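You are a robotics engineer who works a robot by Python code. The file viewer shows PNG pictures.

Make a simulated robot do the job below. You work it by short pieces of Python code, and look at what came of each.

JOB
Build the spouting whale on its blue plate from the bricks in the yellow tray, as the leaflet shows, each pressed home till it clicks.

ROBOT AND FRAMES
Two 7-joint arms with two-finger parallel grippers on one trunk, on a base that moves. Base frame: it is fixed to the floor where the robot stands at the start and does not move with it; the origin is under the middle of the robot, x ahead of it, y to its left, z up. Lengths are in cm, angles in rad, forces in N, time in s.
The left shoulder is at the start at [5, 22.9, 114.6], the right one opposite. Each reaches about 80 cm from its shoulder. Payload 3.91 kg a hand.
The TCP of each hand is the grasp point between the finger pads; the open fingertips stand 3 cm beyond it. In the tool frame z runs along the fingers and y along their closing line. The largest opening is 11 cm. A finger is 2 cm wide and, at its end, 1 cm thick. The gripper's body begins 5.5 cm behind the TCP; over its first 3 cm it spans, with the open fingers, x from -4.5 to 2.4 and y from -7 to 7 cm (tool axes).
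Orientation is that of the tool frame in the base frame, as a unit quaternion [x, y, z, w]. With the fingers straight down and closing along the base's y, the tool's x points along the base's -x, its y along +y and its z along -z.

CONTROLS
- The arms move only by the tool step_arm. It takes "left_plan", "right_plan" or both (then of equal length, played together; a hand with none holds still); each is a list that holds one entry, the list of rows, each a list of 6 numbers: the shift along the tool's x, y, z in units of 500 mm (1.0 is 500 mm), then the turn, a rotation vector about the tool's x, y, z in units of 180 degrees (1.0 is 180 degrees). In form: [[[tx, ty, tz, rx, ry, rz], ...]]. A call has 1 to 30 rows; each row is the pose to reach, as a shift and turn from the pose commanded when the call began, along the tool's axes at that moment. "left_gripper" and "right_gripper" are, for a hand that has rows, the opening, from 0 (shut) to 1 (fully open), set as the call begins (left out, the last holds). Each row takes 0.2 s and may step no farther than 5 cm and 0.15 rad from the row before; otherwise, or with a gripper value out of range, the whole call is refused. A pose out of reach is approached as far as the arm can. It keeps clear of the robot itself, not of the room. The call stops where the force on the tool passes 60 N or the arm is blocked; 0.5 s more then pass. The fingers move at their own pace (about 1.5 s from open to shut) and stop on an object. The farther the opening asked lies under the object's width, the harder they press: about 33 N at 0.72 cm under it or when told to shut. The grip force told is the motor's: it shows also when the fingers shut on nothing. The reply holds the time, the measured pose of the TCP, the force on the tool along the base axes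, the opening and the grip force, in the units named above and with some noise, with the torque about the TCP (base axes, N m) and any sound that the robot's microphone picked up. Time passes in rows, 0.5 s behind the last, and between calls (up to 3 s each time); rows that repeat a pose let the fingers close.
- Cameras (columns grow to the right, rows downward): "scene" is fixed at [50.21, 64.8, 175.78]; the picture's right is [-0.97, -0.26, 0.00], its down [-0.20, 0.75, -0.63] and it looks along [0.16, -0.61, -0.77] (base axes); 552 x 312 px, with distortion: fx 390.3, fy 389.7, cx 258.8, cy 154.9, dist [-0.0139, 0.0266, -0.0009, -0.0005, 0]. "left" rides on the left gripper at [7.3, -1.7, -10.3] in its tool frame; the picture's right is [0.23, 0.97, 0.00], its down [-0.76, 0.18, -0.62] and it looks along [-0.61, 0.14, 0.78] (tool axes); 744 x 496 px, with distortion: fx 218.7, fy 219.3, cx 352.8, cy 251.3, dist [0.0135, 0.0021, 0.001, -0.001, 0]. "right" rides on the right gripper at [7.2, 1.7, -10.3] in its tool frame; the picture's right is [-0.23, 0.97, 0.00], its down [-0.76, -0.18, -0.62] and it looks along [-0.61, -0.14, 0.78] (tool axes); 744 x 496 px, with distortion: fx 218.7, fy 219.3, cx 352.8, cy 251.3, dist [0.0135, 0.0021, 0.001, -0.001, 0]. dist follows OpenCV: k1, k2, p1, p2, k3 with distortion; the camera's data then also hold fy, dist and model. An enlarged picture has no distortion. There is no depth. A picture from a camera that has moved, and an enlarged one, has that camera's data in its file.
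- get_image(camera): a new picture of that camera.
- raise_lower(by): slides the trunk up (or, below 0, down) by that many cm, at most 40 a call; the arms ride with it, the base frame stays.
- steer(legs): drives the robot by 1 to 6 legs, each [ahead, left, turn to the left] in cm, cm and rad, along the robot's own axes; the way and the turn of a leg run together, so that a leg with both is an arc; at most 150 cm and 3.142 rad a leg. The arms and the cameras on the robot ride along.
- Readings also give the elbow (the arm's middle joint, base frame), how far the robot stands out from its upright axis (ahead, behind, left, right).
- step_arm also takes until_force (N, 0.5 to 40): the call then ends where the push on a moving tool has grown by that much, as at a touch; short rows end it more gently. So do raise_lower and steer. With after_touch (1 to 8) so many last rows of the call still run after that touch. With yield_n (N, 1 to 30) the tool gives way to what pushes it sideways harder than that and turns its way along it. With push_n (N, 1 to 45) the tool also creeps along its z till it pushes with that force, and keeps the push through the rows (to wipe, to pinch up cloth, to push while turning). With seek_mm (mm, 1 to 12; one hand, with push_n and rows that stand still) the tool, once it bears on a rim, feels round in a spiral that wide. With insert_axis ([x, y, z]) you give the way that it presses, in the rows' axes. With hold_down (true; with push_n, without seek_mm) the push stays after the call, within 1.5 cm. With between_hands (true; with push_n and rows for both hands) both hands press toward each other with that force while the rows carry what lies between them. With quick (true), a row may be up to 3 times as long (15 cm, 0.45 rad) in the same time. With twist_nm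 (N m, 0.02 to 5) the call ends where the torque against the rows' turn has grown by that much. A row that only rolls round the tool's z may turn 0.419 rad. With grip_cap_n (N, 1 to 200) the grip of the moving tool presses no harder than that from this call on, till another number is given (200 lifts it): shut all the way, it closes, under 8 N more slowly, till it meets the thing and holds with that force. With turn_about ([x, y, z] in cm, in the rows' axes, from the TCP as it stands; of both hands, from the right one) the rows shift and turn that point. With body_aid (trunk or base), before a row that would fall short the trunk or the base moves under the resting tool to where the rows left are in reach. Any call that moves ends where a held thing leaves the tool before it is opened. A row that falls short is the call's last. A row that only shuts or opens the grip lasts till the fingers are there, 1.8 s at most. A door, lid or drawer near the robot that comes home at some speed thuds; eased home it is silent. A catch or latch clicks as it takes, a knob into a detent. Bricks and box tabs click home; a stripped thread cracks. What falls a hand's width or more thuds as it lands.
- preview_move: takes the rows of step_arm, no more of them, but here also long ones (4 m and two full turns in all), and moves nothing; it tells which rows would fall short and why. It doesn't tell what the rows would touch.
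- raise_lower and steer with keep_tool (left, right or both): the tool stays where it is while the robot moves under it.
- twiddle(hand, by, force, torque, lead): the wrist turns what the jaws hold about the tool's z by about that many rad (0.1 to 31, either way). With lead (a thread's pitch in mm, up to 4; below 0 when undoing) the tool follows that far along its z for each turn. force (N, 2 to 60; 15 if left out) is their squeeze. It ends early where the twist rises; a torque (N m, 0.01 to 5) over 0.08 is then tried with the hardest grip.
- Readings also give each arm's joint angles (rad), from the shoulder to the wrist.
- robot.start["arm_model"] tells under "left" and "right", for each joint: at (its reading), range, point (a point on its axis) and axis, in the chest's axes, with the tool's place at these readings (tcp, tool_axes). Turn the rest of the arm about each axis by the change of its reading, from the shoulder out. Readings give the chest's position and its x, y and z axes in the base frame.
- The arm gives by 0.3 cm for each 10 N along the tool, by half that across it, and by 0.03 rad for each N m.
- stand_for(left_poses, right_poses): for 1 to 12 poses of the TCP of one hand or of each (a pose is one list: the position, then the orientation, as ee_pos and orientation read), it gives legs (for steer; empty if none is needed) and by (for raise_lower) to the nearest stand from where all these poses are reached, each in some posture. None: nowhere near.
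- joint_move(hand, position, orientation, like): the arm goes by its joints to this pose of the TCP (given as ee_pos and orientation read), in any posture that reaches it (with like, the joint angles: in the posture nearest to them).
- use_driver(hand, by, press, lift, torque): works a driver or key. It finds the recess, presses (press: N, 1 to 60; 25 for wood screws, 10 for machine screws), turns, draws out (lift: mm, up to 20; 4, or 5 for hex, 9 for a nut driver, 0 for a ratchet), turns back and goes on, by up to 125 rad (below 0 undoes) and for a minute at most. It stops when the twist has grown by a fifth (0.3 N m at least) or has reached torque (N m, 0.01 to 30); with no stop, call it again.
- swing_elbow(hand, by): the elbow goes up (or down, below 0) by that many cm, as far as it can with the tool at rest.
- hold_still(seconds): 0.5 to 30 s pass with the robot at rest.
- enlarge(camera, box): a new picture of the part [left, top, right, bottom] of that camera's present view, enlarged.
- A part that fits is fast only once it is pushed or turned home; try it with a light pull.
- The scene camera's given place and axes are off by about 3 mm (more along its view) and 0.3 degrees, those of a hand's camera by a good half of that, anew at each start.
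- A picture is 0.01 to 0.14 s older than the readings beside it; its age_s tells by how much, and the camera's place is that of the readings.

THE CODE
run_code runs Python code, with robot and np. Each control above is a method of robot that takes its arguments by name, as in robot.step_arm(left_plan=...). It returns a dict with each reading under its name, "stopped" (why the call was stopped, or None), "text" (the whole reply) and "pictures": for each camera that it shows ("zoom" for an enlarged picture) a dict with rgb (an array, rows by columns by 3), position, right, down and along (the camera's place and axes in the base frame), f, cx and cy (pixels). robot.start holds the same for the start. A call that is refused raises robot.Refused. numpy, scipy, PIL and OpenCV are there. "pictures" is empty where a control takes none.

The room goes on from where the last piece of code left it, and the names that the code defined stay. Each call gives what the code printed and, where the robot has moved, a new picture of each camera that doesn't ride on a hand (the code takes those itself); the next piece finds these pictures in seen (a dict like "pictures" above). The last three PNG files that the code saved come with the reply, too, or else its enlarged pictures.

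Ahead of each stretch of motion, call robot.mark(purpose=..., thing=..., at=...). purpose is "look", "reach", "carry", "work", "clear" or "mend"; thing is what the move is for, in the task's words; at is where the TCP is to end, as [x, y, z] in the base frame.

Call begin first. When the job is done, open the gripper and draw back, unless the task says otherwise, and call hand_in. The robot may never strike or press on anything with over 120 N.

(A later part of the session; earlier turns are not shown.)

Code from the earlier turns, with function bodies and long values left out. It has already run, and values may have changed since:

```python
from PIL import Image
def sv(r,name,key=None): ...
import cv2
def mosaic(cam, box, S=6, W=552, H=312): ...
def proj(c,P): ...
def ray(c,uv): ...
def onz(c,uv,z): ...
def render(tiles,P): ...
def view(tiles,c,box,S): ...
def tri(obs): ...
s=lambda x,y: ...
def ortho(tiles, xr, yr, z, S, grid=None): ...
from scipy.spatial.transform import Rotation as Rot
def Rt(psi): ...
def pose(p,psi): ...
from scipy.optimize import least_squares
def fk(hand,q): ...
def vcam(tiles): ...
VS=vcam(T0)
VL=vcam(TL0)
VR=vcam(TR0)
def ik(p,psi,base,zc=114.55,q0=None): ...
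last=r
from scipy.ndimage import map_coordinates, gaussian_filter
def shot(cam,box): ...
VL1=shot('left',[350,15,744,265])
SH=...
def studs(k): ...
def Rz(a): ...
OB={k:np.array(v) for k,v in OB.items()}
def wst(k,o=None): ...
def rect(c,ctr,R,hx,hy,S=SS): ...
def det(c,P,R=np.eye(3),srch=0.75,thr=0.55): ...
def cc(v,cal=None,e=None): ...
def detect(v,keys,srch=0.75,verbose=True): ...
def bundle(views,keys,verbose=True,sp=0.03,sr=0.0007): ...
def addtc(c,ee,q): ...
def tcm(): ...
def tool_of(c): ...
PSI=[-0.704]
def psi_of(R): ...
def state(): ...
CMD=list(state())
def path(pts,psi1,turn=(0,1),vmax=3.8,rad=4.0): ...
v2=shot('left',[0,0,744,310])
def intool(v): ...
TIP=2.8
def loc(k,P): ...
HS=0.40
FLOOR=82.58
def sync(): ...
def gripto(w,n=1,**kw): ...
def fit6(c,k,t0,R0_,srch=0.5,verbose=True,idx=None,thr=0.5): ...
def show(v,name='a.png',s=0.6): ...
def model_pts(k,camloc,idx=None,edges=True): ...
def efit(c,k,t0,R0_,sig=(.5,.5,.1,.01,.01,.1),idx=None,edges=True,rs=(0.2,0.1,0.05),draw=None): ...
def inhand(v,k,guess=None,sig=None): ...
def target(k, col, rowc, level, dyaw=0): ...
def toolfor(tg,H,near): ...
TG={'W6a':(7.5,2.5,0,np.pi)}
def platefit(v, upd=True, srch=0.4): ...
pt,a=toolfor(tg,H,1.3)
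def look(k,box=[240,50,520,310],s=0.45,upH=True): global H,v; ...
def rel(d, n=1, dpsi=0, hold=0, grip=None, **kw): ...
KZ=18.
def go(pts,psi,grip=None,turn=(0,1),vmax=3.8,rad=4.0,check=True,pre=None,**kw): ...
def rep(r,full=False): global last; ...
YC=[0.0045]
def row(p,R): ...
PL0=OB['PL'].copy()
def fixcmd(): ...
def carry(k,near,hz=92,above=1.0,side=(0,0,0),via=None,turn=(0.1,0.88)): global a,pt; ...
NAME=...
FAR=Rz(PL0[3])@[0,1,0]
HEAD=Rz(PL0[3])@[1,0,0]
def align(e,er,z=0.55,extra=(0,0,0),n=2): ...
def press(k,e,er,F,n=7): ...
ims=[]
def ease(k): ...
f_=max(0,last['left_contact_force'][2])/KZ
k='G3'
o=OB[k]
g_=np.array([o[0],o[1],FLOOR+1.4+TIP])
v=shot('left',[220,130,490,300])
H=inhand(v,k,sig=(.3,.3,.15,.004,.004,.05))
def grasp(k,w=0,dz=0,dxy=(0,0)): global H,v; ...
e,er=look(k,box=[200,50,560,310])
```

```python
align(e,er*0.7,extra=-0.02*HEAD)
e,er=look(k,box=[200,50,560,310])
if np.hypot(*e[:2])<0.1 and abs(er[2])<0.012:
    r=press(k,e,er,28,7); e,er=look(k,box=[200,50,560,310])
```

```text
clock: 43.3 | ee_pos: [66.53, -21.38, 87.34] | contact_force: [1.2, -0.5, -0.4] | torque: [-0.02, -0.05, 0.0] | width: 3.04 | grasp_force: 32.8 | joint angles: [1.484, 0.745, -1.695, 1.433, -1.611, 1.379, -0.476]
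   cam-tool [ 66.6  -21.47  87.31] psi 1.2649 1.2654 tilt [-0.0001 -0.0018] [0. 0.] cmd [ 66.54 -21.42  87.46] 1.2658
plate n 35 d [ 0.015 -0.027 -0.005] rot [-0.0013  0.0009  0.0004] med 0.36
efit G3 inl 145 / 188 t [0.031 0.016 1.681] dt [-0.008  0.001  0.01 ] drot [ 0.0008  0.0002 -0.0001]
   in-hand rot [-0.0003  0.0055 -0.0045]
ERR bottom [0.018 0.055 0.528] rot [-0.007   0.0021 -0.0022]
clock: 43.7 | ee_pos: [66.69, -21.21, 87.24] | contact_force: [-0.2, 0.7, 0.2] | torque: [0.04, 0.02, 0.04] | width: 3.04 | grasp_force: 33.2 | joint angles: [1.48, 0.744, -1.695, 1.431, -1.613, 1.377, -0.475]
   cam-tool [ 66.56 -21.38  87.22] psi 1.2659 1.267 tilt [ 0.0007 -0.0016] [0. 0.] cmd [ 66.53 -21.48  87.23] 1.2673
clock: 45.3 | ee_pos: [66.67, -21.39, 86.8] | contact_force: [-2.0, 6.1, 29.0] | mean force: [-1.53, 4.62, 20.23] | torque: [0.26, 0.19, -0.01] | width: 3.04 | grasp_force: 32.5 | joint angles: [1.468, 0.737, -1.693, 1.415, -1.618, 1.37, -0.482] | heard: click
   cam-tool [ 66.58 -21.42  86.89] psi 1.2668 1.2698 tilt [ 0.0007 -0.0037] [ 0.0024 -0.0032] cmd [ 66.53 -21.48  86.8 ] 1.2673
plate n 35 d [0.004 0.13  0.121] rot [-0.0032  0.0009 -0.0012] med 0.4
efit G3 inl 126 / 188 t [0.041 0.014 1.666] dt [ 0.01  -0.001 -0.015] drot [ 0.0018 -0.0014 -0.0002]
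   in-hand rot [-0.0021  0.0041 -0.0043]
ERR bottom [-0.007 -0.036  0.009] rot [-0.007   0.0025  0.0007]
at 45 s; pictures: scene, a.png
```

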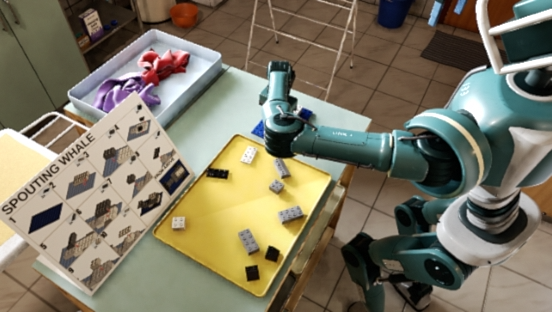

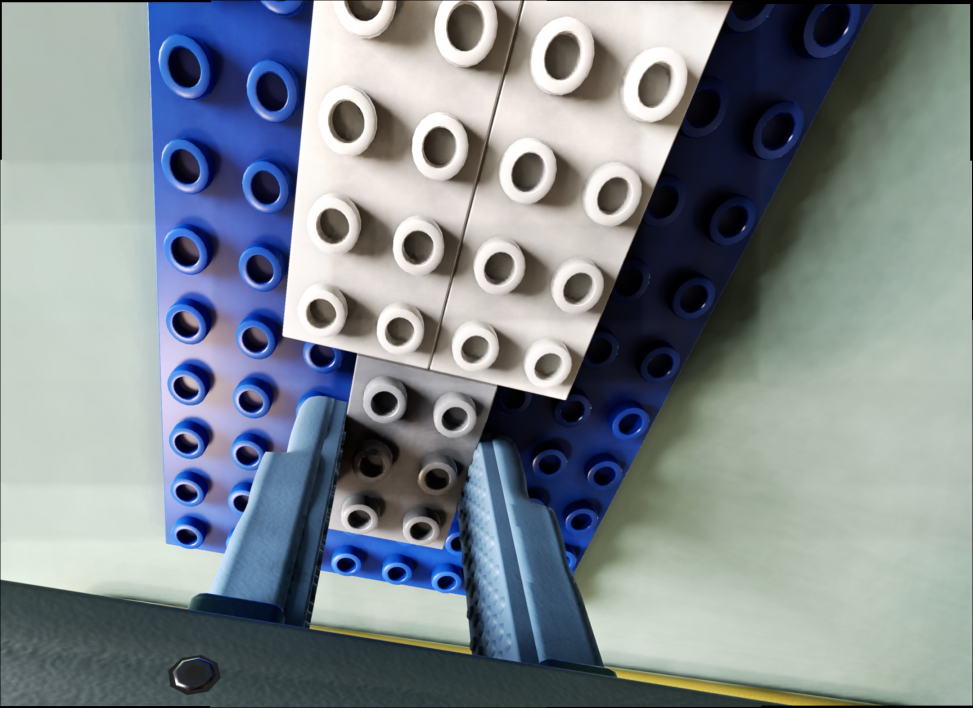

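```python
def fetch(k_,psi,w,tipz=0.68,off=(0,0,0),hz=92,turn=(0.08,0.85),via=None):
    global k,H,v
    k=k_; o=OB[k]; g_=np.array([o[0],o[1],FLOOR+tipz+TIP])+Rz(o[3])@off
    robot.mark(purpose='reach',thing=NAME[k],at=list(g_))
    f_=max(0,last['left_contact_force'][2])/KZ
    go([[CMD[0][0],CMD[0][1],hz]]+([list(via)+[hz]] if via else [])+[[g_[0],g_[1],min(hz,92)],g_],psi,grip=w,turn=turn,rad=3,pre=[f_,f_+0.05] if last['left_grasp_force']>3 else None)
    v=shot('left',[220,130,490,300]); H=inhand(v,k,sig=(.3,.3,.12,.004,.004,.05)); show({'rgb':v['drawn']})
ease(k)
fetch('KSa',OB['KSa'][3]+np.pi/2,4.6,off=(0,-0.2,0))
```

```text
clock: 46.0 | ee_pos: [66.67, -21.39, 86.8] | contact_force: [-0.8, 0.7, 3.4] | torque: [0.06, 0.0, 0.07] | width: 3.04 | grasp_force: 32.8 | joint angles: [1.471, 0.744, -1.693, 1.429, -1.62, 1.372, -0.473]
   cam-tool [ 66.58 -21.43  86.89] psi 1.2665 1.2698 tilt [ 0.0005 -0.0037] [ 0.0024 -0.0032] cmd [ 66.53 -21.48  88.13] 1.2673
clock: 50.7 | ee_pos: [57.8, 22.07, 86.18] | contact_force: [-0.3, -0.4, 0.8] | torque: [0.01, 0.01, -0.01] | width: 4.67 | grasp_force: 0.0 | joint angles: [1.531, 2.149, -1.883, 2.107, -1.733, 1.262, 0.607]
   cam-tool [57.99 21.82 86.23] psi 3.0634 3.0656 tilt [ 0.003 -0.003] [ 0. -0.] cmd [57.73 21.86 86.06] 3.0647
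efit KSa inl 58 / 69 t [-0.326  0.149  1.315] dt [ 0.138  0.177 -0.009] drot [ 0.0001 -0.0002  0.0021]
   in-hand rot [ 0.0029 -0.0033 -0.0034]
at 51 s; pictures: scene, a.png
```

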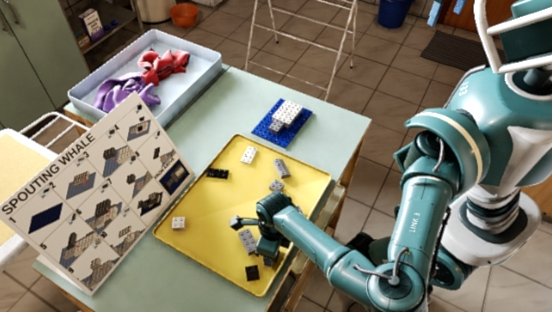

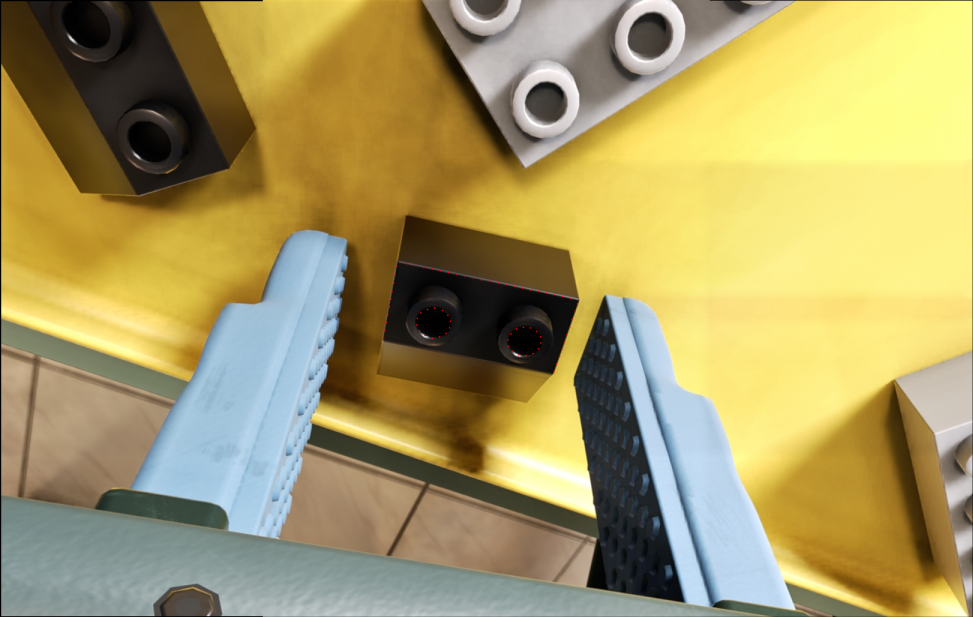

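```python
_mp=model_pts; FULL=[True]
def model_pts(k,camloc,idx=None,edges=True):
    P,T,G=_mp(k,camloc,idx,edges)
    if not(FULL[0] and edges): return P,T,G
    P,T,G=list(P),list(T),list(G); nx,ny,h,sl=SH[k]; hx,hy=nx*.8-.02,ny*.8-.02
    C=np.array([[-hx,-hy,-HS-h],[hx,-hy,-HS-h],[hx,hy,-HS-h],[-hx,hy,-HS-h]]); Nn=[(0,-1,0),(1,0,0),(0,1,0),(-1,0,0)]
    j=int(np.argmax([np.dot(n,camloc) for n in Nn])); a,b=C[j],C[(j+1)%4]; segs=[(a,b)]
    if not(sl and j==2): segs+=[(a,a+[0,0,h]),(b,b+[0,0,h])]
    for a,b in segs:
        for u in np.linspace(0.08,0.92,int(np.linalg.norm(b-a)/0.15)): P.append(a+(b-a)*u); T.append((b-a)/np.linalg.norm(b-a)); G.append(1)
    return np.array(P),np.array(T),np.array(G)
TG['KSa']=(8.5,6.5,0,np.pi); TG['KSb']=(8.5,0.5,0,0)
grasp(k,dz=-0.12,dxy=(-0.15,-0.1)); assert 2.8<last['left_width']<3.3
show({'rgb':v['drawn'][250:800,450:1200]},'b.png',1)
carry(k,2.845,hz=92,above=0.9,side=-0.5*FAR)
e,er=look(k,box=[150,50,560,310],upH=False)
```

```text
clock: 51.3 | ee_pos: [57.59, 21.8, 86.02] | contact_force: [-0.1, 0.4, -0.3] | mean force: [-0.11, 0.05, 0.12] | torque: [-0.03, 0.0, 0.0] | width: 3.05 | grasp_force: 33.1 | joint angles: [1.529, 2.15, -1.887, 2.114, -1.737, 1.257, 0.613]
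   cam-tool [57.56 21.88 86.12] psi 3.065 3.0656 tilt [ 0.002  -0.0031] [ 0.002  -0.0001] cmd [57.58 21.76 85.94] 3.0647
efit KSa inl 89 / 114 t [-0.252  0.038  1.244] dt [-0.069  0.038  0.049] drot [-0.0047 -0.0002 -0.0011]
   in-hand rot [ 0.0031  0.0014 -0.0022]
clock: 55.4 | ee_pos: [59.16, -28.48, 87.2] | contact_force: [-0.1, 0.7, -0.1] | torque: [0.02, -0.01, -0.04] | width: 3.05 | grasp_force: 33.2 | joint angles: [1.475, 0.543, -1.698, 1.454, -1.635, 1.386, 1.333]
   cam-tool [ 59.28 -28.43  87.13] psi 2.8467 2.8465 tilt [ 0.0052 -0.0015] [ 0.002  -0.0003] cmd [ 59.08 -28.35  87.28] 2.8421
plate n 21 d [0.146 0.02  0.026] rot [ 0.0005 -0.0009 -0.0012] med 0.3
ERR bottom [-0.397  0.034  0.719] rot [ 0.0011 -0.0074  0.0057]
at 55 s; pictures: scene, b.png, a.png
```

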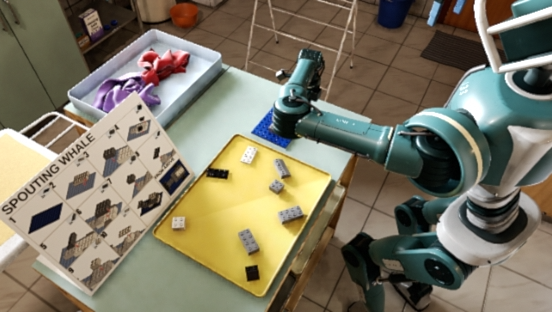

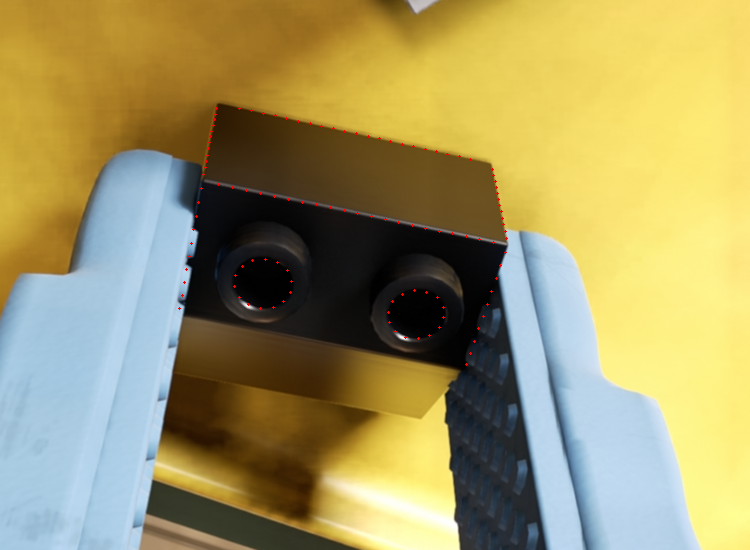

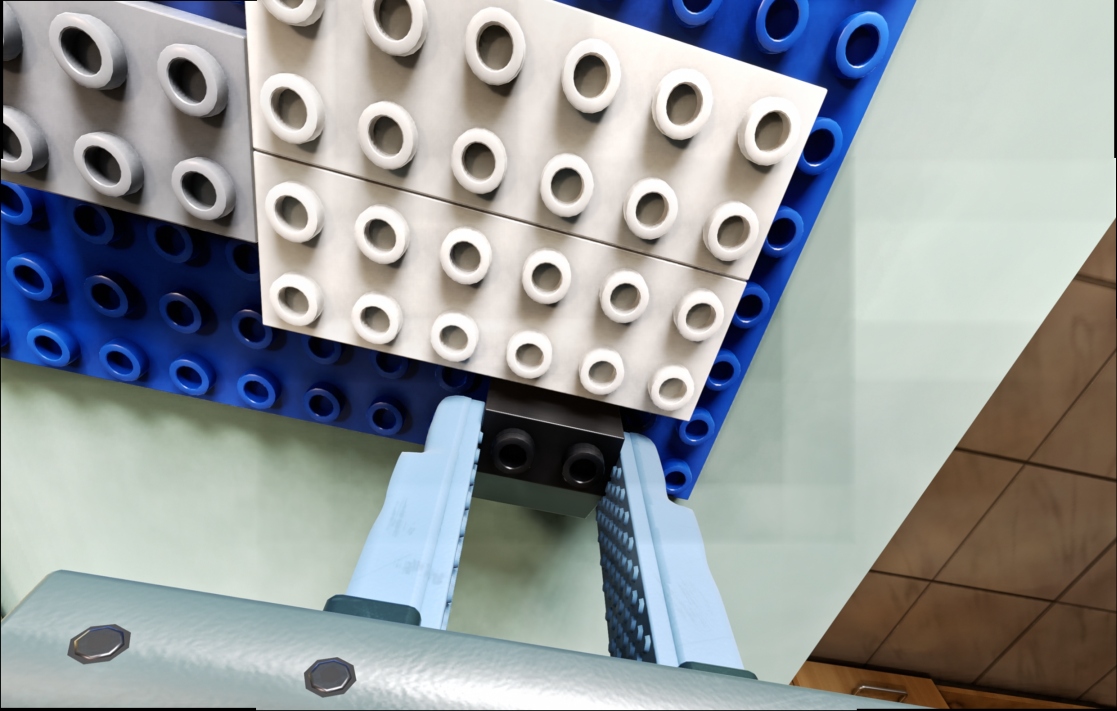

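```python
def seat(k,F,extra=(0,0,0),box=[150,50,560,310],upH=False,n=7):
    global e,er,r
    align(e,er*0.7,extra=extra); e,er=look(k,box=box,upH=upH)
    if np.hypot(*e[:2])<0.1 and abs(er[2])<0.012:
        r=press(k,e,er,F,n); FULL[0]=False; e,er=look(k,box=box); FULL[0]=True
seat(k,22,-0.02*FAR)
```

```text
clock: 56.0 | ee_pos: [59.62, -28.48, 87.04] | contact_force: [0.6, -0.2, 0.2] | torque: [-0.02, 0.0, 0.01] | width: 3.05 | grasp_force: 33.3 | joint angles: [1.473, 0.541, -1.698, 1.438, -1.634, 1.384, 1.309]
   cam-tool [ 59.68 -28.52  87.07] psi 2.837 2.8363 tilt [ 0.003  -0.0024] [ 0.002  -0.0003] cmd [ 59.46 -28.37  87.11] 2.8382
plate n 20 d [ 0.044 -0.066  0.019] rot [-0.0002  0.0012  0.    ] med 0.36
ERR bottom [-0.046  0.011  0.636] rot [ 0.0001 -0.0052 -0.004 ]
clock: 56.5 | ee_pos: [59.69, -28.45, 86.76] | contact_force: [-0.2, 0.3, -0.7] | torque: [0.01, 0.04, -0.03] | width: 3.05 | grasp_force: 32.9 | joint angles: [1.468, 0.539, -1.7, 1.435, -1.637, 1.379, 1.309]
   cam-tool [ 59.7  -28.61  86.8 ] psi 2.8377 2.8386 tilt [ 0.0034 -0.0026] [ 0.002  -0.0003] cmd [ 59.5  -28.38  86.78] 2.841
clock: 58.1 | ee_pos: [59.58, -28.54, 86.4] | contact_force: [-1.5, 6.0, 21.9] | mean force: [-1.07, 3.86, 15.85] | torque: [0.22, 0.16, -0.01] | width: 3.05 | grasp_force: 32.8 | joint angles: [1.457, 0.532, -1.7, 1.421, -1.644, 1.372, 1.306] | heard: click
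   cam-tool [ 59.69 -28.37  86.29] psi 2.8402 2.8406 tilt [ 0.0064 -0.001 ] [ 0.004  -0.0006] cmd [ 59.5  -28.38  86.4 ] 2.841
plate n 21 d [ 0.028  0.169 -0.013] rot [ 0.0019 -0.0003  0.0028] med 0.65
efit KSa inl 43 / 69 t [-0.253  0.033  1.25 ] dt [-0.    -0.006  0.006] drot [ 0.      0.0004 -0.0011]
   in-hand rot [ 0.0027  0.0014 -0.0011]
ERR bottom [-0.066  0.018 -0.132] rot [ 0.0012 -0.0085 -0.0047]
at 58 s; pictures: scene, a.png
```

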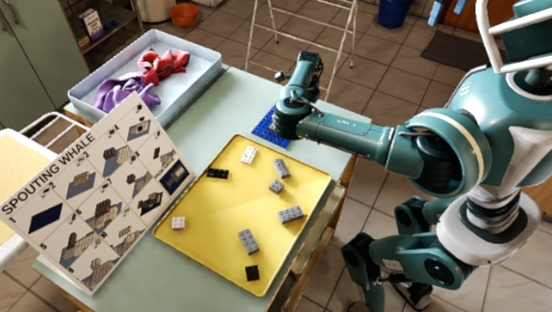

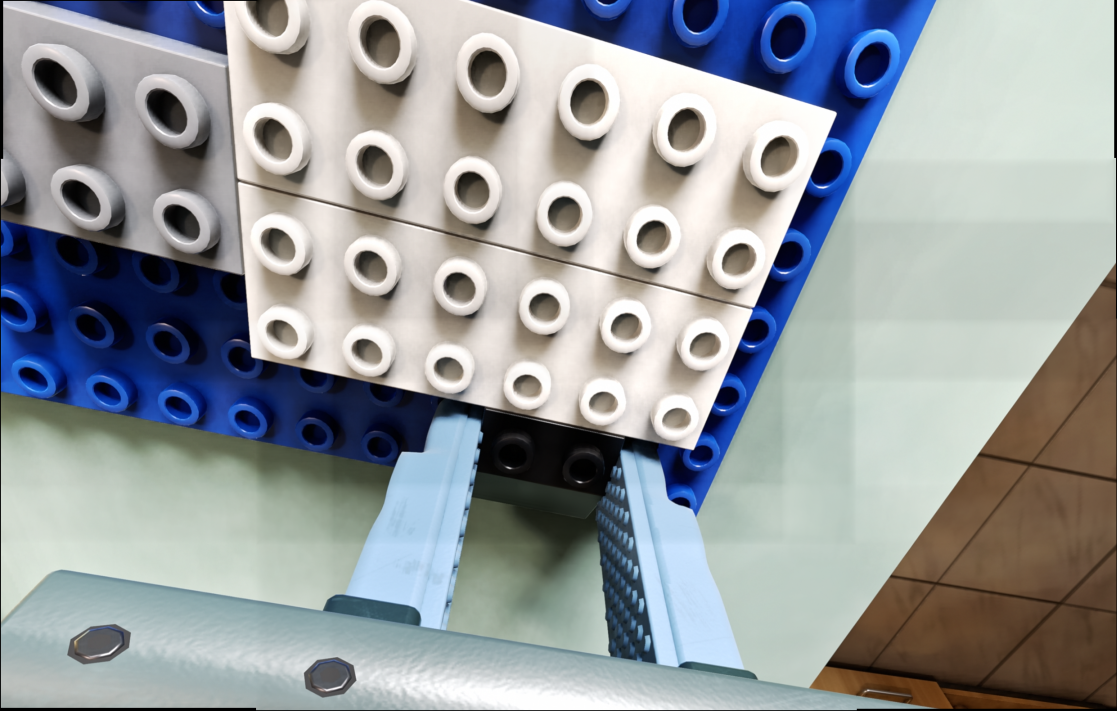

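```python
ease(k)
CMD[1]=Rot.from_rotvec([0,-0.002,0]).as_matrix()@CMD[1]
fetch('KSb',OB['KSb'][3]+1.5*np.pi,4.6,off=(0,-0.2,0),turn=(0.06,0.88))
```

```text
clock: 58.6 | ee_pos: [59.59, -28.55, 86.41] | contact_force: [0.3, 1.5, 2.7] | torque: [-0.03, 0.03, 0.1] | width: 3.05 | grasp_force: 33.0 | joint angles: [1.461, 0.538, -1.7, 1.431, -1.644, 1.372, 1.311]
   cam-tool [ 59.69 -28.38  86.29] psi 2.8398 2.8406 tilt [ 0.006 -0.001] [ 0.002  -0.0003] cmd [ 59.5  -28.38  87.37] 2.841
clock: 63.8 | ee_pos: [61.14, 27.85, 85.8] | contact_force: [0.4, -0.3, 0.2] | torque: [0.03, 0.02, -0.01] | width: 4.64 | grasp_force: 0.0 | joint angles: [1.567, 2.145, -1.888, 1.874, -1.669, 1.264, 2.449]
   cam-tool [61.12 27.9  85.77] psi 5.1425 5.1427 tilt [0.0003 0.0016] [-0.0011 -0.0017] cmd [61.21 27.92 86.06] 5.1435
efit KSb inl 61 / 90 t [0.176 0.098 0.959] dt [-0.004  0.013  0.09 ] drot [0.0035 0.001  0.0074]
   in-hand rot [ 0.002   0.0022 -0.0084]
at 64 s; pictures: scene, a.png
```

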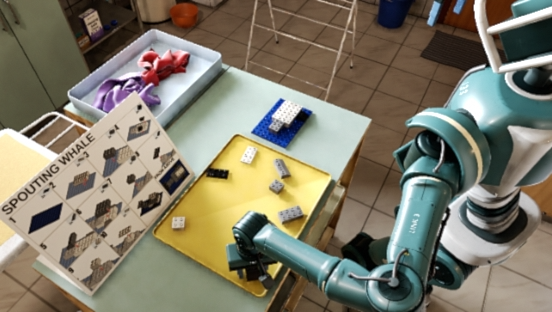

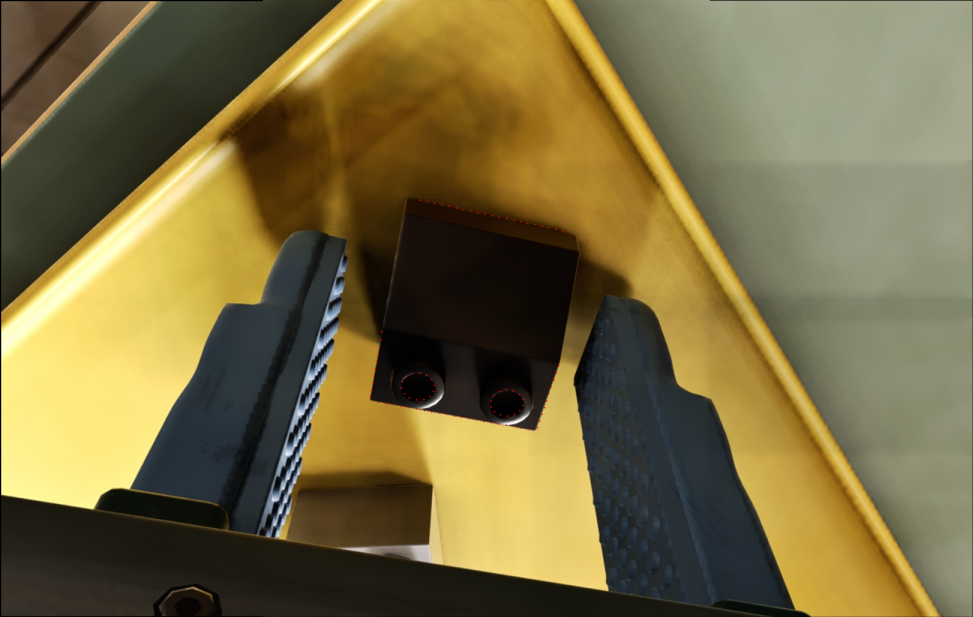

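```python
PLACED=['W6a','W6b','G3','KSa']
def asm_pts(camloc):
    # near-side rims of all stud holes of the built part, in plate axes (z from the plate's stud tops)
    o=OB['PL']; S_=[studs('PL')]
    for k_ in PLACED: S_.append((wst(k_,target(k_,*TG[k_]))-o[:3])@Rz(o[3]))
    S_=np.vstack(S_); top={}
    for s_ in S_:
        key=(round(s_[0]/0.8),round(s_[1]/0.8))
        if key not in top or s_[2]>top[key][2]: top[key]=s_
    P=[];T=[]
    for s_ in top.values():
        d=camloc-s_; a0=np.arctan2(d[1],d[0])
        for a_ in a0+np.linspace(-1.5,1.5,12): P.append(s_+0.288*np.array([np.cos(a_),np.sin(a_),0])); T.append([np.cos(a_),np.sin(a_),0])
    return np.array(P),np.array(T)
def asmfit(v,rs=(0.12,0.05)):
    c=cc(v,e=np.zeros(6)); o=OB['PL']; R0_=Rz(o[3]); x=np.zeros(6)
    im=cv2.GaussianBlur(np.sqrt(c['rgb'].astype('float32').max(-1)+5),(0,0),0.8)
    pose_=lambda x:(o[:3]+x[:3],Rot.from_rotvec(x[3:]).as_matrix()@R0_)
    P,Nw=asm_pts(R0_.T@(c['position']-o[:3]))
    for rg in rs:
        t,R=pose_(x); U=proj(c,t+P@R.T); N=(proj(c,t+(P+0.01*Nw)@R.T)-U)*100
        Tn=proj(c,t+(P+0.01*np.c_[-Nw[:,1],Nw[:,0],0*Nw[:,0]])@R.T)-U; Ni=np.c_[Tn[:,1],-Tn[:,0]]; Ni/=np.linalg.norm(Ni,axis=1,keepdims=True)
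        o_=np.arange(-rg,rg,0.003); Q=(U[:,None]+o_[None,:,None]*N[:,None]).astype('float32')
        d=gaussian_filter(cv2.remap(im,Q[...,0],Q[...,1],cv2.INTER_CUBIC),(0,2),order=(0,1)); j=d.argmax(1)
        ok=(d.max(1)>0.04)&(j>1)&(j<len(o_)-2); ok&=np.repeat(ok.reshape(-1,12).sum(1)>=10,12)
        E=(U+o_[j][:,None]*N)[ok]; Nn=Ni[ok]; Pp=P[ok]
        def f(x):
            t,R=pose_(x); return np.r_[((proj(c,t+Pp@R.T)-E)*Nn).sum(1),x[3:5]/0.004]
        r_=least_squares(f,x,loss='cauchy',f_scale=rg*20,x_scale=[1,1,1,.1,.1,.1]); x=r_.x
    print('asm studs',ok.sum()//12,'d',x[:3].round(3),'rot',x[3:].round(4),'med',np.median(abs(r_.fun)).round(2))
    return pose_(x)
def look(k,box=[150,50,560,310],s=0.4,upH=True):
    global H,v,AP
    v=shot('left',box); platefit(v); AP=asmfit(v); tp,Rp=AP
    if upH: H=inhand(v,k,H,sig=(.1,.1,.05,.004,.004,.02))
    p,R=tool_of(v); tg=target(k,*TG[k]); Rb=R@H[1]; o=OB['PL']; Ra=Rp@Rz(o[3]).T
    bot=p+R@H[0]+Rb@[0,0,-HS-SH[k][2]]; e=bot-(tp+Ra@(tg[:3]-[0,0,HS+SH[k][2]]-o[:3])); er=Rot.from_matrix(Rb@(Ra@Rz(tg[3])).T).as_rotvec()
    print('ERR bottom',e.round(3),'rot',er.round(4)); show(v,s=s)
    return e,er
grasp(k,dz=0.25); assert 2.8<last['left_width']<3.3
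show({'rgb':v['drawn'][250:800,450:1200]},'b.png',1)
carry(k,2.845,hz=92,above=0.95,side=0.5*FAR)
e,er=look(k,upH=False)
```

```text
clock: 64.7 | ee_pos: [61.13, 27.83, 86.17] | contact_force: [0.0, 0.7, -0.1] | mean force: [0.14, -0.16, 0.66] | torque: [-0.01, 0.01, -0.01] | width: 3.02 | grasp_force: 32.8 | joint angles: [1.564, 2.147, -1.876, 1.876, -1.665, 1.272, 2.449]
   cam-tool [61.21 27.88 86.06] psi 5.1413 5.1427 tilt [0.0002 0.0014] [0.0028 0.0006] cmd [61.21 27.92 86.31] 5.1435
efit KSb inl 45 / 90 t [ 0.21  -0.007  1.214] dt [ 0.034 -0.007  0.005] drot [ 0.0014  0.0005 -0.0001]
   in-hand rot [ 0.0025  0.0036 -0.0083]
clock: 69.7 | ee_pos: [68.89, -31.2, 87.4] | contact_force: [0.0, 0.6, -0.3] | torque: [0.0, -0.01, 0.01] | width: 3.02 | grasp_force: 33.4 | joint angles: [1.45, 0.374, -1.63, 0.897, -1.593, 1.419, 0.93]
   cam-tool [ 68.82 -31.33  87.35] psi 2.8383 2.8363 tilt [ 0.0011 -0.0036] [ 0.0014 -0.0043] cmd [ 68.76 -31.35  87.3 ] 2.8361
plate n 22 d [ 0.138 -0.162 -0.011] rot [-0.0004 -0.0008  0.0012] med 0.14
asm studs 39 d [-0.003  0.     0.001] rot [-0.0005 -0.0005 -0.0001] med 0.23
ERR bottom [0.411 0.028 1.002] rot [-0.0018 -0.0048  0.0011]
at 70 s; pictures: scene, b.png, a.png
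```

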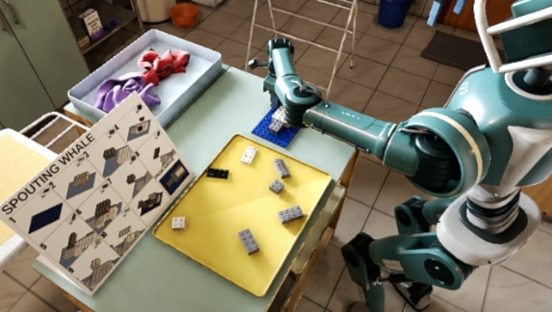

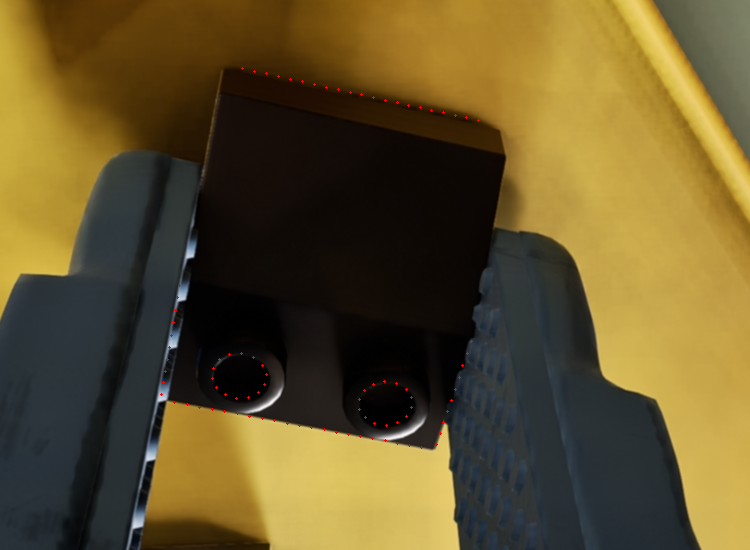

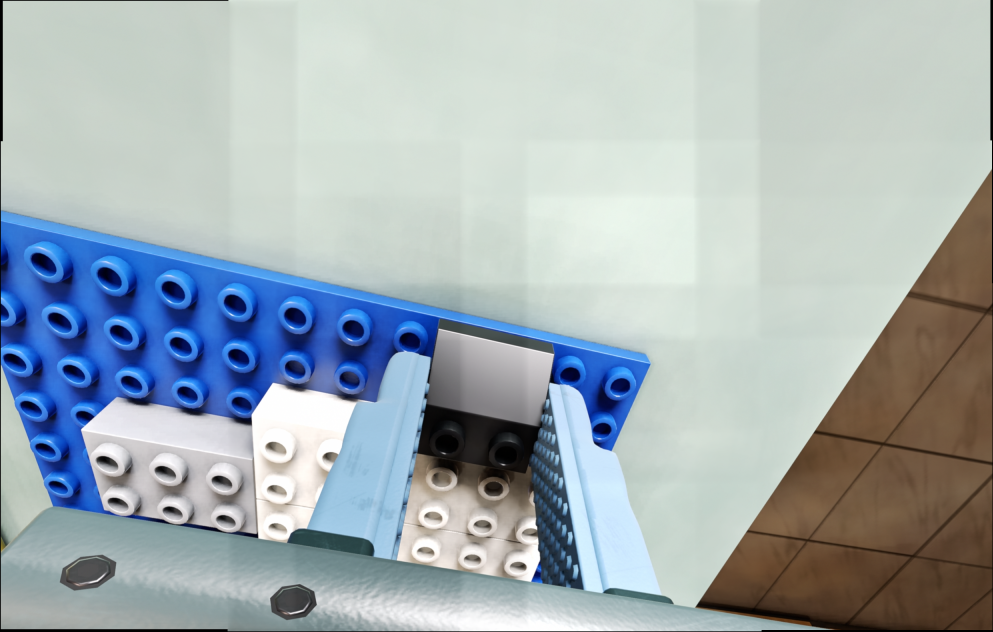

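```python
H=inhand(v,k,H,sig=(.1,.1,.04,.003,.003,.02))
seat(k,22,0.02*FAR,box=[150,110,500,310])
```

```text
efit KSb inl 64 / 90 t [ 0.19  -0.003  1.226] dt [-0.019  0.004  0.012] drot [ 0.0002  0.0004 -0.002 ]
   in-hand rot [ 0.0029  0.0038 -0.0063]
clock: 70.4 | ee_pos: [68.55, -31.32, 86.86] | contact_force: [0.0, -0.5, -0.7] | torque: [0.0, 0.02, 0.01] | width: 3.02 | grasp_force: 32.9 | joint angles: [1.442, 0.372, -1.632, 0.906, -1.597, 1.41, 0.941]
   cam-tool [ 68.53 -31.34  86.8 ] psi 2.8384 2.8386 tilt [ 0.0004 -0.0013] [ 0.0014 -0.0043] cmd [ 68.37 -31.39  86.85] 2.8353
plate n 24 d [ 0.042  0.085 -0.041] rot [ 0.0011 -0.0008 -0.0005] med 0.17
asm studs 41 d [-0.005  0.003 -0.003] rot [ 0.0011 -0.0002 -0.0001] med 0.23
ERR bottom [ 0.066 -0.055  0.49 ] rot [-0.0007 -0.0048 -0.0003]
clock: 71.0 | ee_pos: [68.42, -31.23, 86.91] | contact_force: [-0.5, 0.1, 0.0] | torque: [0.01, 0.05, -0.01] | width: 3.02 | grasp_force: 33.4 | joint angles: [1.44, 0.377, -1.634, 0.915, -1.599, 1.408, 0.946]
   cam-tool [ 68.42 -31.34  86.8 ] psi 2.8402 2.8386 tilt [-0.0003 -0.0014] [ 0.0014 -0.0043] cmd [ 68.3  -31.33  86.66] 2.8355
clock: 72.6 | ee_pos: [68.38, -31.2, 86.33] | contact_force: [-1.2, 4.5, 22.1] | mean force: [-0.78, 3.18, 16.0] | torque: [0.21, 0.12, -0.01] | width: 3.02 | grasp_force: 32.8 | joint angles: [1.431, 0.365, -1.632, 0.89, -1.6, 1.401, 0.934] | heard: click
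   cam-tool [ 68.36 -31.2   86.32] psi 2.8383 2.8386 tilt [ 0.0014 -0.0029] [ 0.0014 -0.0043] cmd [ 68.3  -31.33  86.33] 2.8355
plate n 23 d [-0.114  0.072 -0.011] rot [ 0.0001 -0.0002 -0.004 ] med 0.15
asm studs 32 d [-0.004  0.003  0.   ] rot [0.     0.0011 0.0001] med 0.22
efit KSb inl 31 / 69 t [ 0.189 -0.013  1.207] dt [-0.001 -0.01  -0.019] drot [-0.0011  0.0006  0.0101]
   in-hand rot [ 0.0035  0.0027 -0.0164]
ERR bottom [0.035 0.027 0.038] rot [-0.0004 -0.0061  0.0135]
at 73 s; pictures: scene, a.png
```

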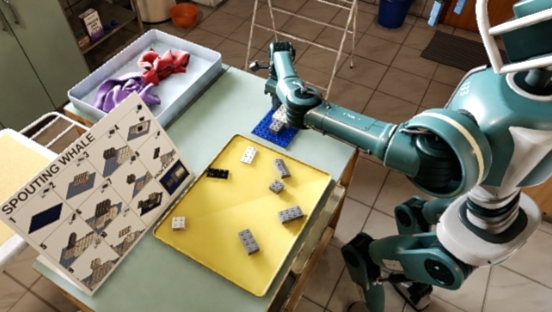

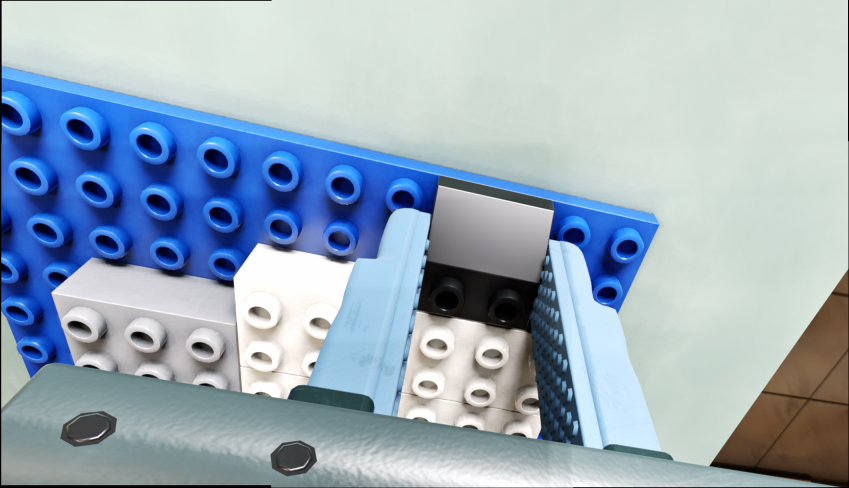

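```python
PLACED.append('KSb')
def fp(ims,xr,yr,S,k_,psi,w,off=(0,0,0)):
    o=OB[k_]; ctr=o[:3]+Rz(o[3])@off; R=Rt(psi)
    def poly(P,col): cv2.polylines(ims,[np.int32(np.round(np.c_[(yr[1]-P[:,1])*S,(xr[1]-P[:,0])*S]))],True,col,1)
    for sg in(1,-1): poly(ctr+np.array([[1,sg*w/2,0],[-1,sg*w/2,0],[-1,sg*(w/2+1.05),0],[1,sg*(w/2+1.05),0]])@R.T,(255,0,0))
    nx,ny=SH[k_][:2]; poly(o[:3]+0.8*np.array([[nx,ny,0],[-nx,ny,0],[-nx,-ny,0],[nx,-ny,0]])@Rz(o[3]).T,(0,200,0))
xr,yr,S=[46,92],[-18,30],30
im=ortho([cc(VS)],xr,yr,FLOOR+1.05,S)
fp(im,xr,yr,S,'GS',3.765,7.4,(0,-0.2,0));fp(im,xr,yr,S,'G4a',2.195,7.6);fp(im,xr,yr,S,'G4b',2.29,4.6);fp(im,xr,yr,S,'KP',1.69,6.8,(0,-0.7,0));fp(im,xr,yr,S,'KP',3.26,4.4);fp(im,xr,yr,S,'W2',3.45,4.6);fp(im,xr,yr,S,'WP',1.466,4.6)
Image.fromarray(im).save('a.png')
```

```text
at 73 s; pictures: a.png
```

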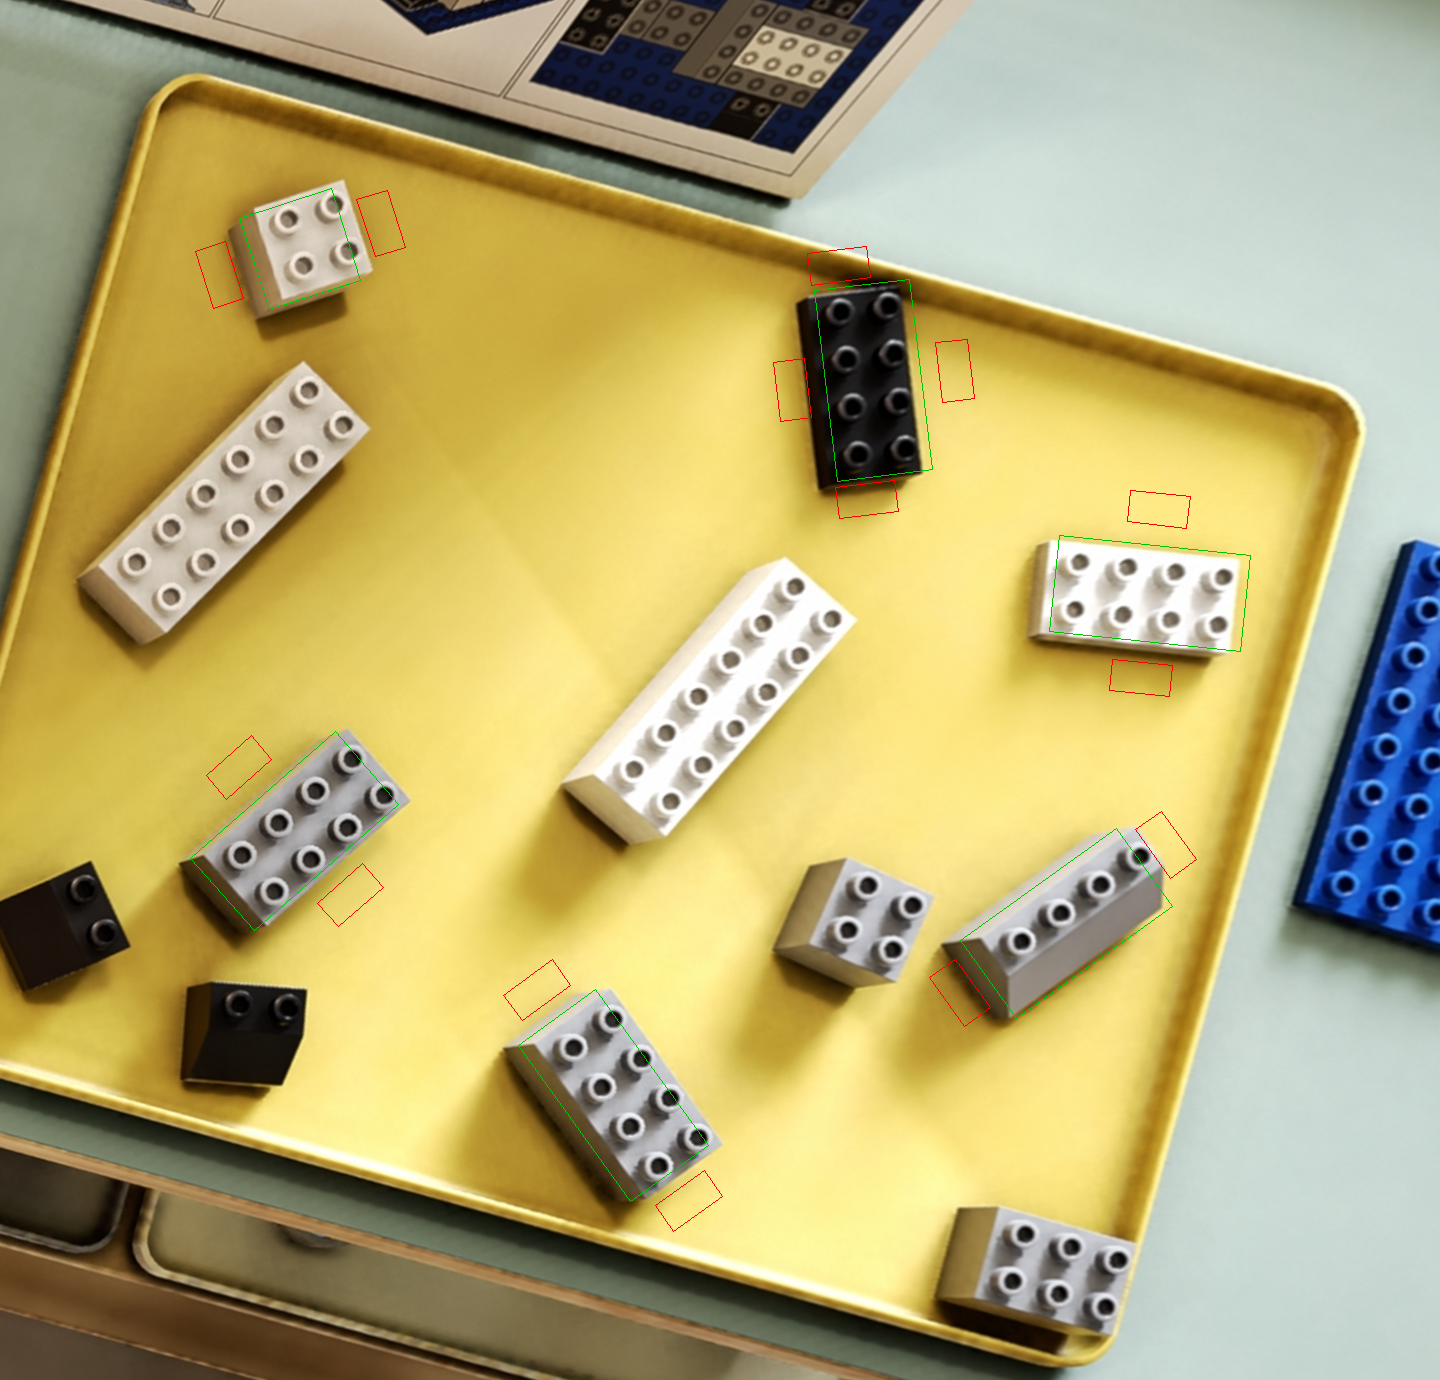

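```python
ease(k)
fetch('GS',OB['GS'][3]+0.5*np.pi,7.7,tipz=0.6,off=(0,-0.15,0),turn=(0.1,0.85),hz=91.5)
```

```text
clock: 73.1 | ee_pos: [68.38, -31.2, 86.33] | contact_force: [0.5, 1.5, 5.4] | torque: [-0.03, 0.02, 0.02] | width: 3.02 | grasp_force: 32.9 | joint angles: [1.435, 0.374, -1.634, 0.908, -1.602, 1.403, 0.944]
   cam-tool [ 68.37 -31.2   86.32] psi 2.8383 2.8386 tilt [ 0.0012 -0.0029] [ 0.0014 -0.0043] cmd [ 68.3  -31.33  87.31] 2.8355
clock: 76.4 | ee_pos: [61.53, -5.49, 86.05] | contact_force: [-0.6, 0.1, 0.3] | torque: [-0.01, -0.02, 0.01] | width: 7.68 | grasp_force: 0.2 | joint angles: [1.407, 1.272, -1.702, 1.984, -1.735, 1.326, 2.065]
   cam-tool [61.51 -5.58 86.03] psi 3.7656 3.768 tilt [ 0.0018 -0.0011] [ 0.0031 -0.0032] cmd [61.35 -5.44 85.98] 3.7646
efit GS inl 148 / 184 t [-0.261 -0.073  1.127] dt [-0.062  0.133 -0.002] drot [-0.0039 -0.0006  0.0028]
   in-hand rot [ 0.0025  0.0031 -0.0018]
at 76 s; pictures: scene, a.png
```

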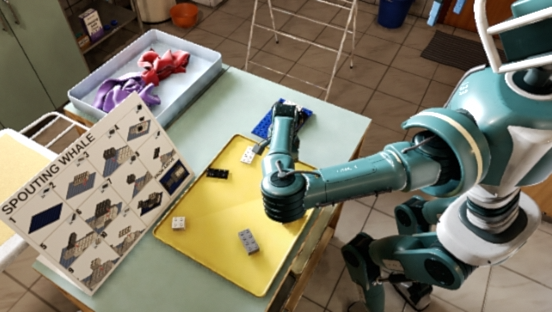

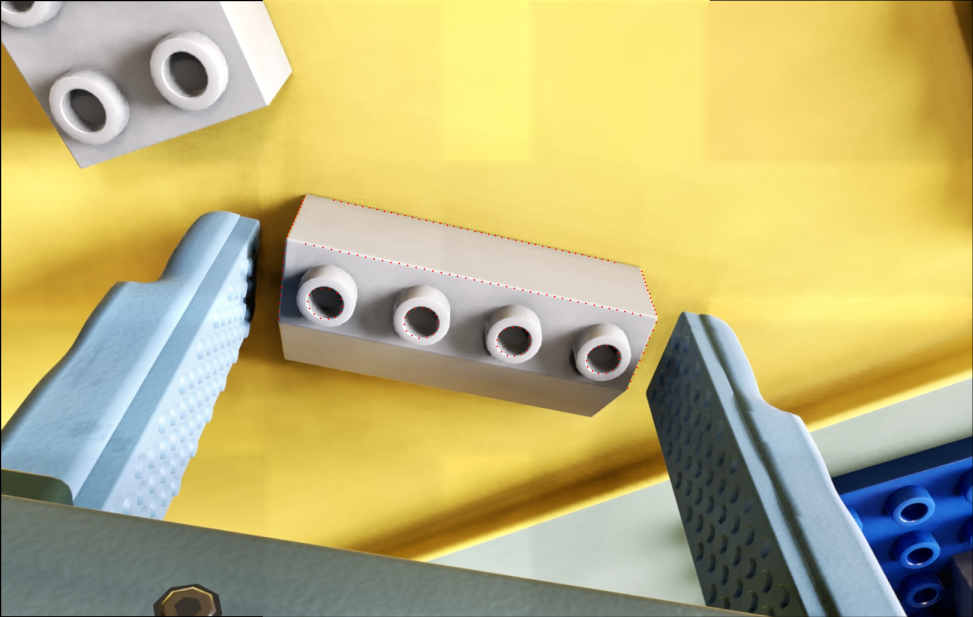

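```python
TG['GS']=(5.5,3.5,1,np.pi/2)
PL0=np.array([65.37,-25.29,83.22,-1.869])
grasp(k); assert 6.0<last['left_width']<6.5
carry(k,1.274,hz=92.5,above=0.95,turn=(0.17,0.87))
e,er=look(k,box=[200,30,560,310])
```

```text
clock: 77.4 | ee_pos: [61.52, -5.5, 86.05] | contact_force: [-0.6, -0.7, 0.0] | mean force: [0.08, -0.2, 0.24] | torque: [0.02, -0.03, 0.03] | width: 6.23 | grasp_force: 33.5 | joint angles: [1.407, 1.272, -1.702, 1.986, -1.735, 1.326, 2.065]
   cam-tool [61.5  -5.58 86.03] psi 3.7655 3.768 tilt [ 0.0017 -0.0011] [ 0.0031 -0.0032] cmd [61.35 -5.44 85.98] 3.7646
efit GS inl 142 / 184 t [-0.244  0.033  1.142] dt [0.017 0.033 0.016] drot [-0.0008 -0.0013  0.0021]
   in-hand rot [ 0.0037  0.0039 -0.004 ]
clock: 82.5 | ee_pos: [65.33, -25.46, 89.29] | contact_force: [0.7, -0.1, 0.3] | torque: [0.0, 0.02, -0.02] | width: 6.23 | grasp_force: 31.9 | joint angles: [1.477, 0.63, -1.627, 1.351, -1.616, 1.445, -0.436]
   cam-tool [ 65.32 -25.53  89.05] psi 1.2729 1.2742 tilt [-0.0047  0.0005] [-0.0048 -0.0036] cmd [ 65.33 -25.53  89.15] 1.2686
plate n 42 d [ 0.033 -0.033 -0.123] rot [ 0.0041  0.0007 -0.0017] med 0.35
asm studs 64 d [-0.006  0.001 -0.005] rot [ 0.0056  0.0001 -0.0005] med 0.35
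efit GS inl 161 / 184 t [-0.227  0.024  1.145] dt [ 0.017 -0.009  0.003] drot [ 0.0088 -0.0002 -0.0009]
   in-hand rot [ 0.0039 -0.0048 -0.0031]
ERR bottom [-0.042  0.032  0.975] rot [-0.0016 -0.0005  0.0057]
at 82 s; pictures: scene, b.png, a.png
```

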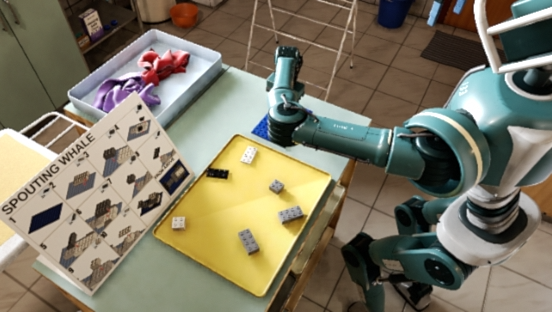

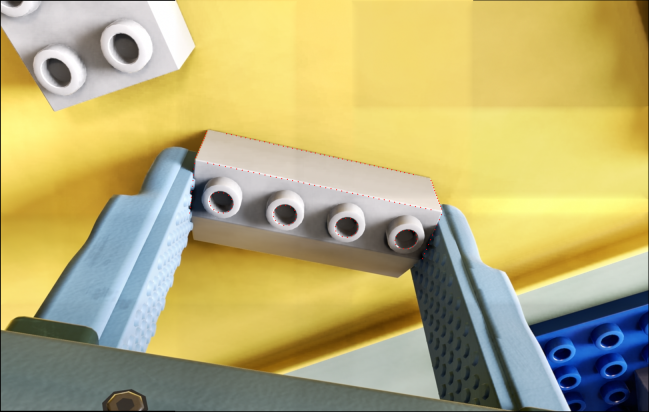

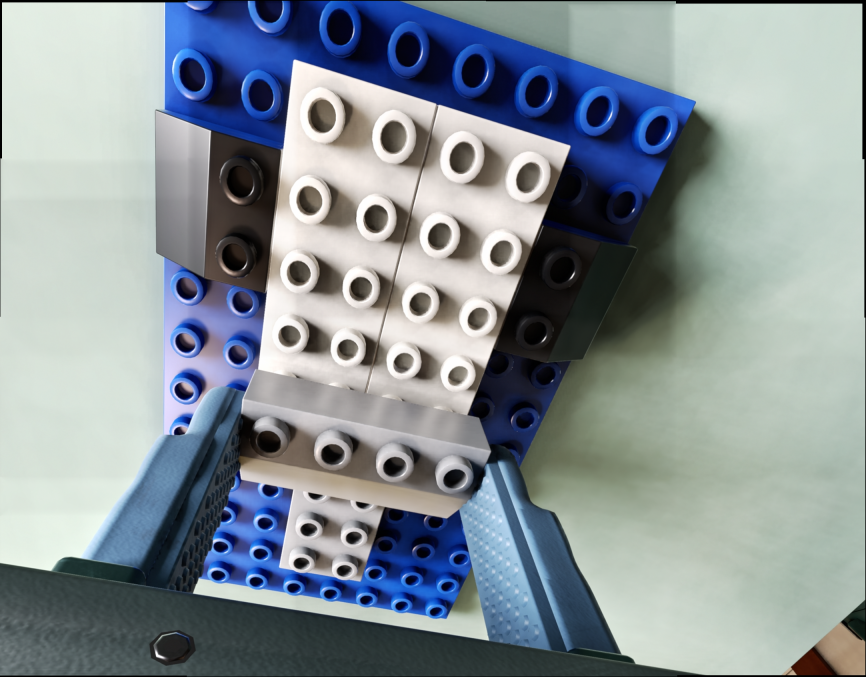

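```python
def press(k,e,er,F,n=7):
    robot.mark(purpose='work',thing='press the '+NAME[k]+' home',at=list(pt))
    rel([-e[0],-e[1],0.3-e[2]],1 if e[2]<0.7 else 2,dpsi=-0.7*er[2])
    return rel([0,0,0],n,push_n=F)
r=press(k,e,er,35,8)
e,er=look(k,box=[200,30,560,310])
```

```text
clock: 83.2 | ee_pos: [65.25, -25.55, 88.62] | contact_force: [1.4, 0.3, 0.7] | torque: [-0.01, -0.01, 0.05] | width: 6.23 | grasp_force: 33.5 | joint angles: [1.466, 0.627, -1.628, 1.347, -1.623, 1.435, -0.447]
   cam-tool [ 65.26 -25.56  88.55] psi 1.2643 1.267 tilt [-0.0056 -0.0036] [-0.0044 -0.0008] cmd [ 65.37 -25.56  88.48] 1.2647
clock: 85.1 | ee_pos: [65.34, -25.62, 88.23] | contact_force: [-1.3, 7.1, 34.0] | mean force: [-1.77, 6.19, 25.98] | torque: [0.28, 0.18, -0.02] | width: 6.23 | grasp_force: 32.5 | joint angles: [1.454, 0.62, -1.628, 1.33, -1.628, 1.426, -0.454] | heard: click
   cam-tool [ 65.27 -25.51  88.17] psi 1.2653 1.267 tilt [-0.0009 -0.003 ] [-0.002 -0.004] cmd [ 65.37 -25.56  88.23] 1.2647
plate n 35 d [-0.078  0.026  0.118] rot [ 0.0018  0.0011 -0.0014] med 0.39
asm studs 64 d [-0.006  0.001 -0.009] rot [ 0.0036 -0.0004 -0.0003] med 0.37
efit GS inl 166 / 184 t [-0.224  0.025  1.131] dt [ 0.002  0.001 -0.013] drot [ 0.0035  0.0015 -0.0005]
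   in-hand rot [ 0.0024 -0.0084 -0.0026]
ERR bottom [ 0.008  0.017 -0.011] rot [ 0.0007 -0.0035 -0.0013]
at 85 s; pictures: scene, a.png
```

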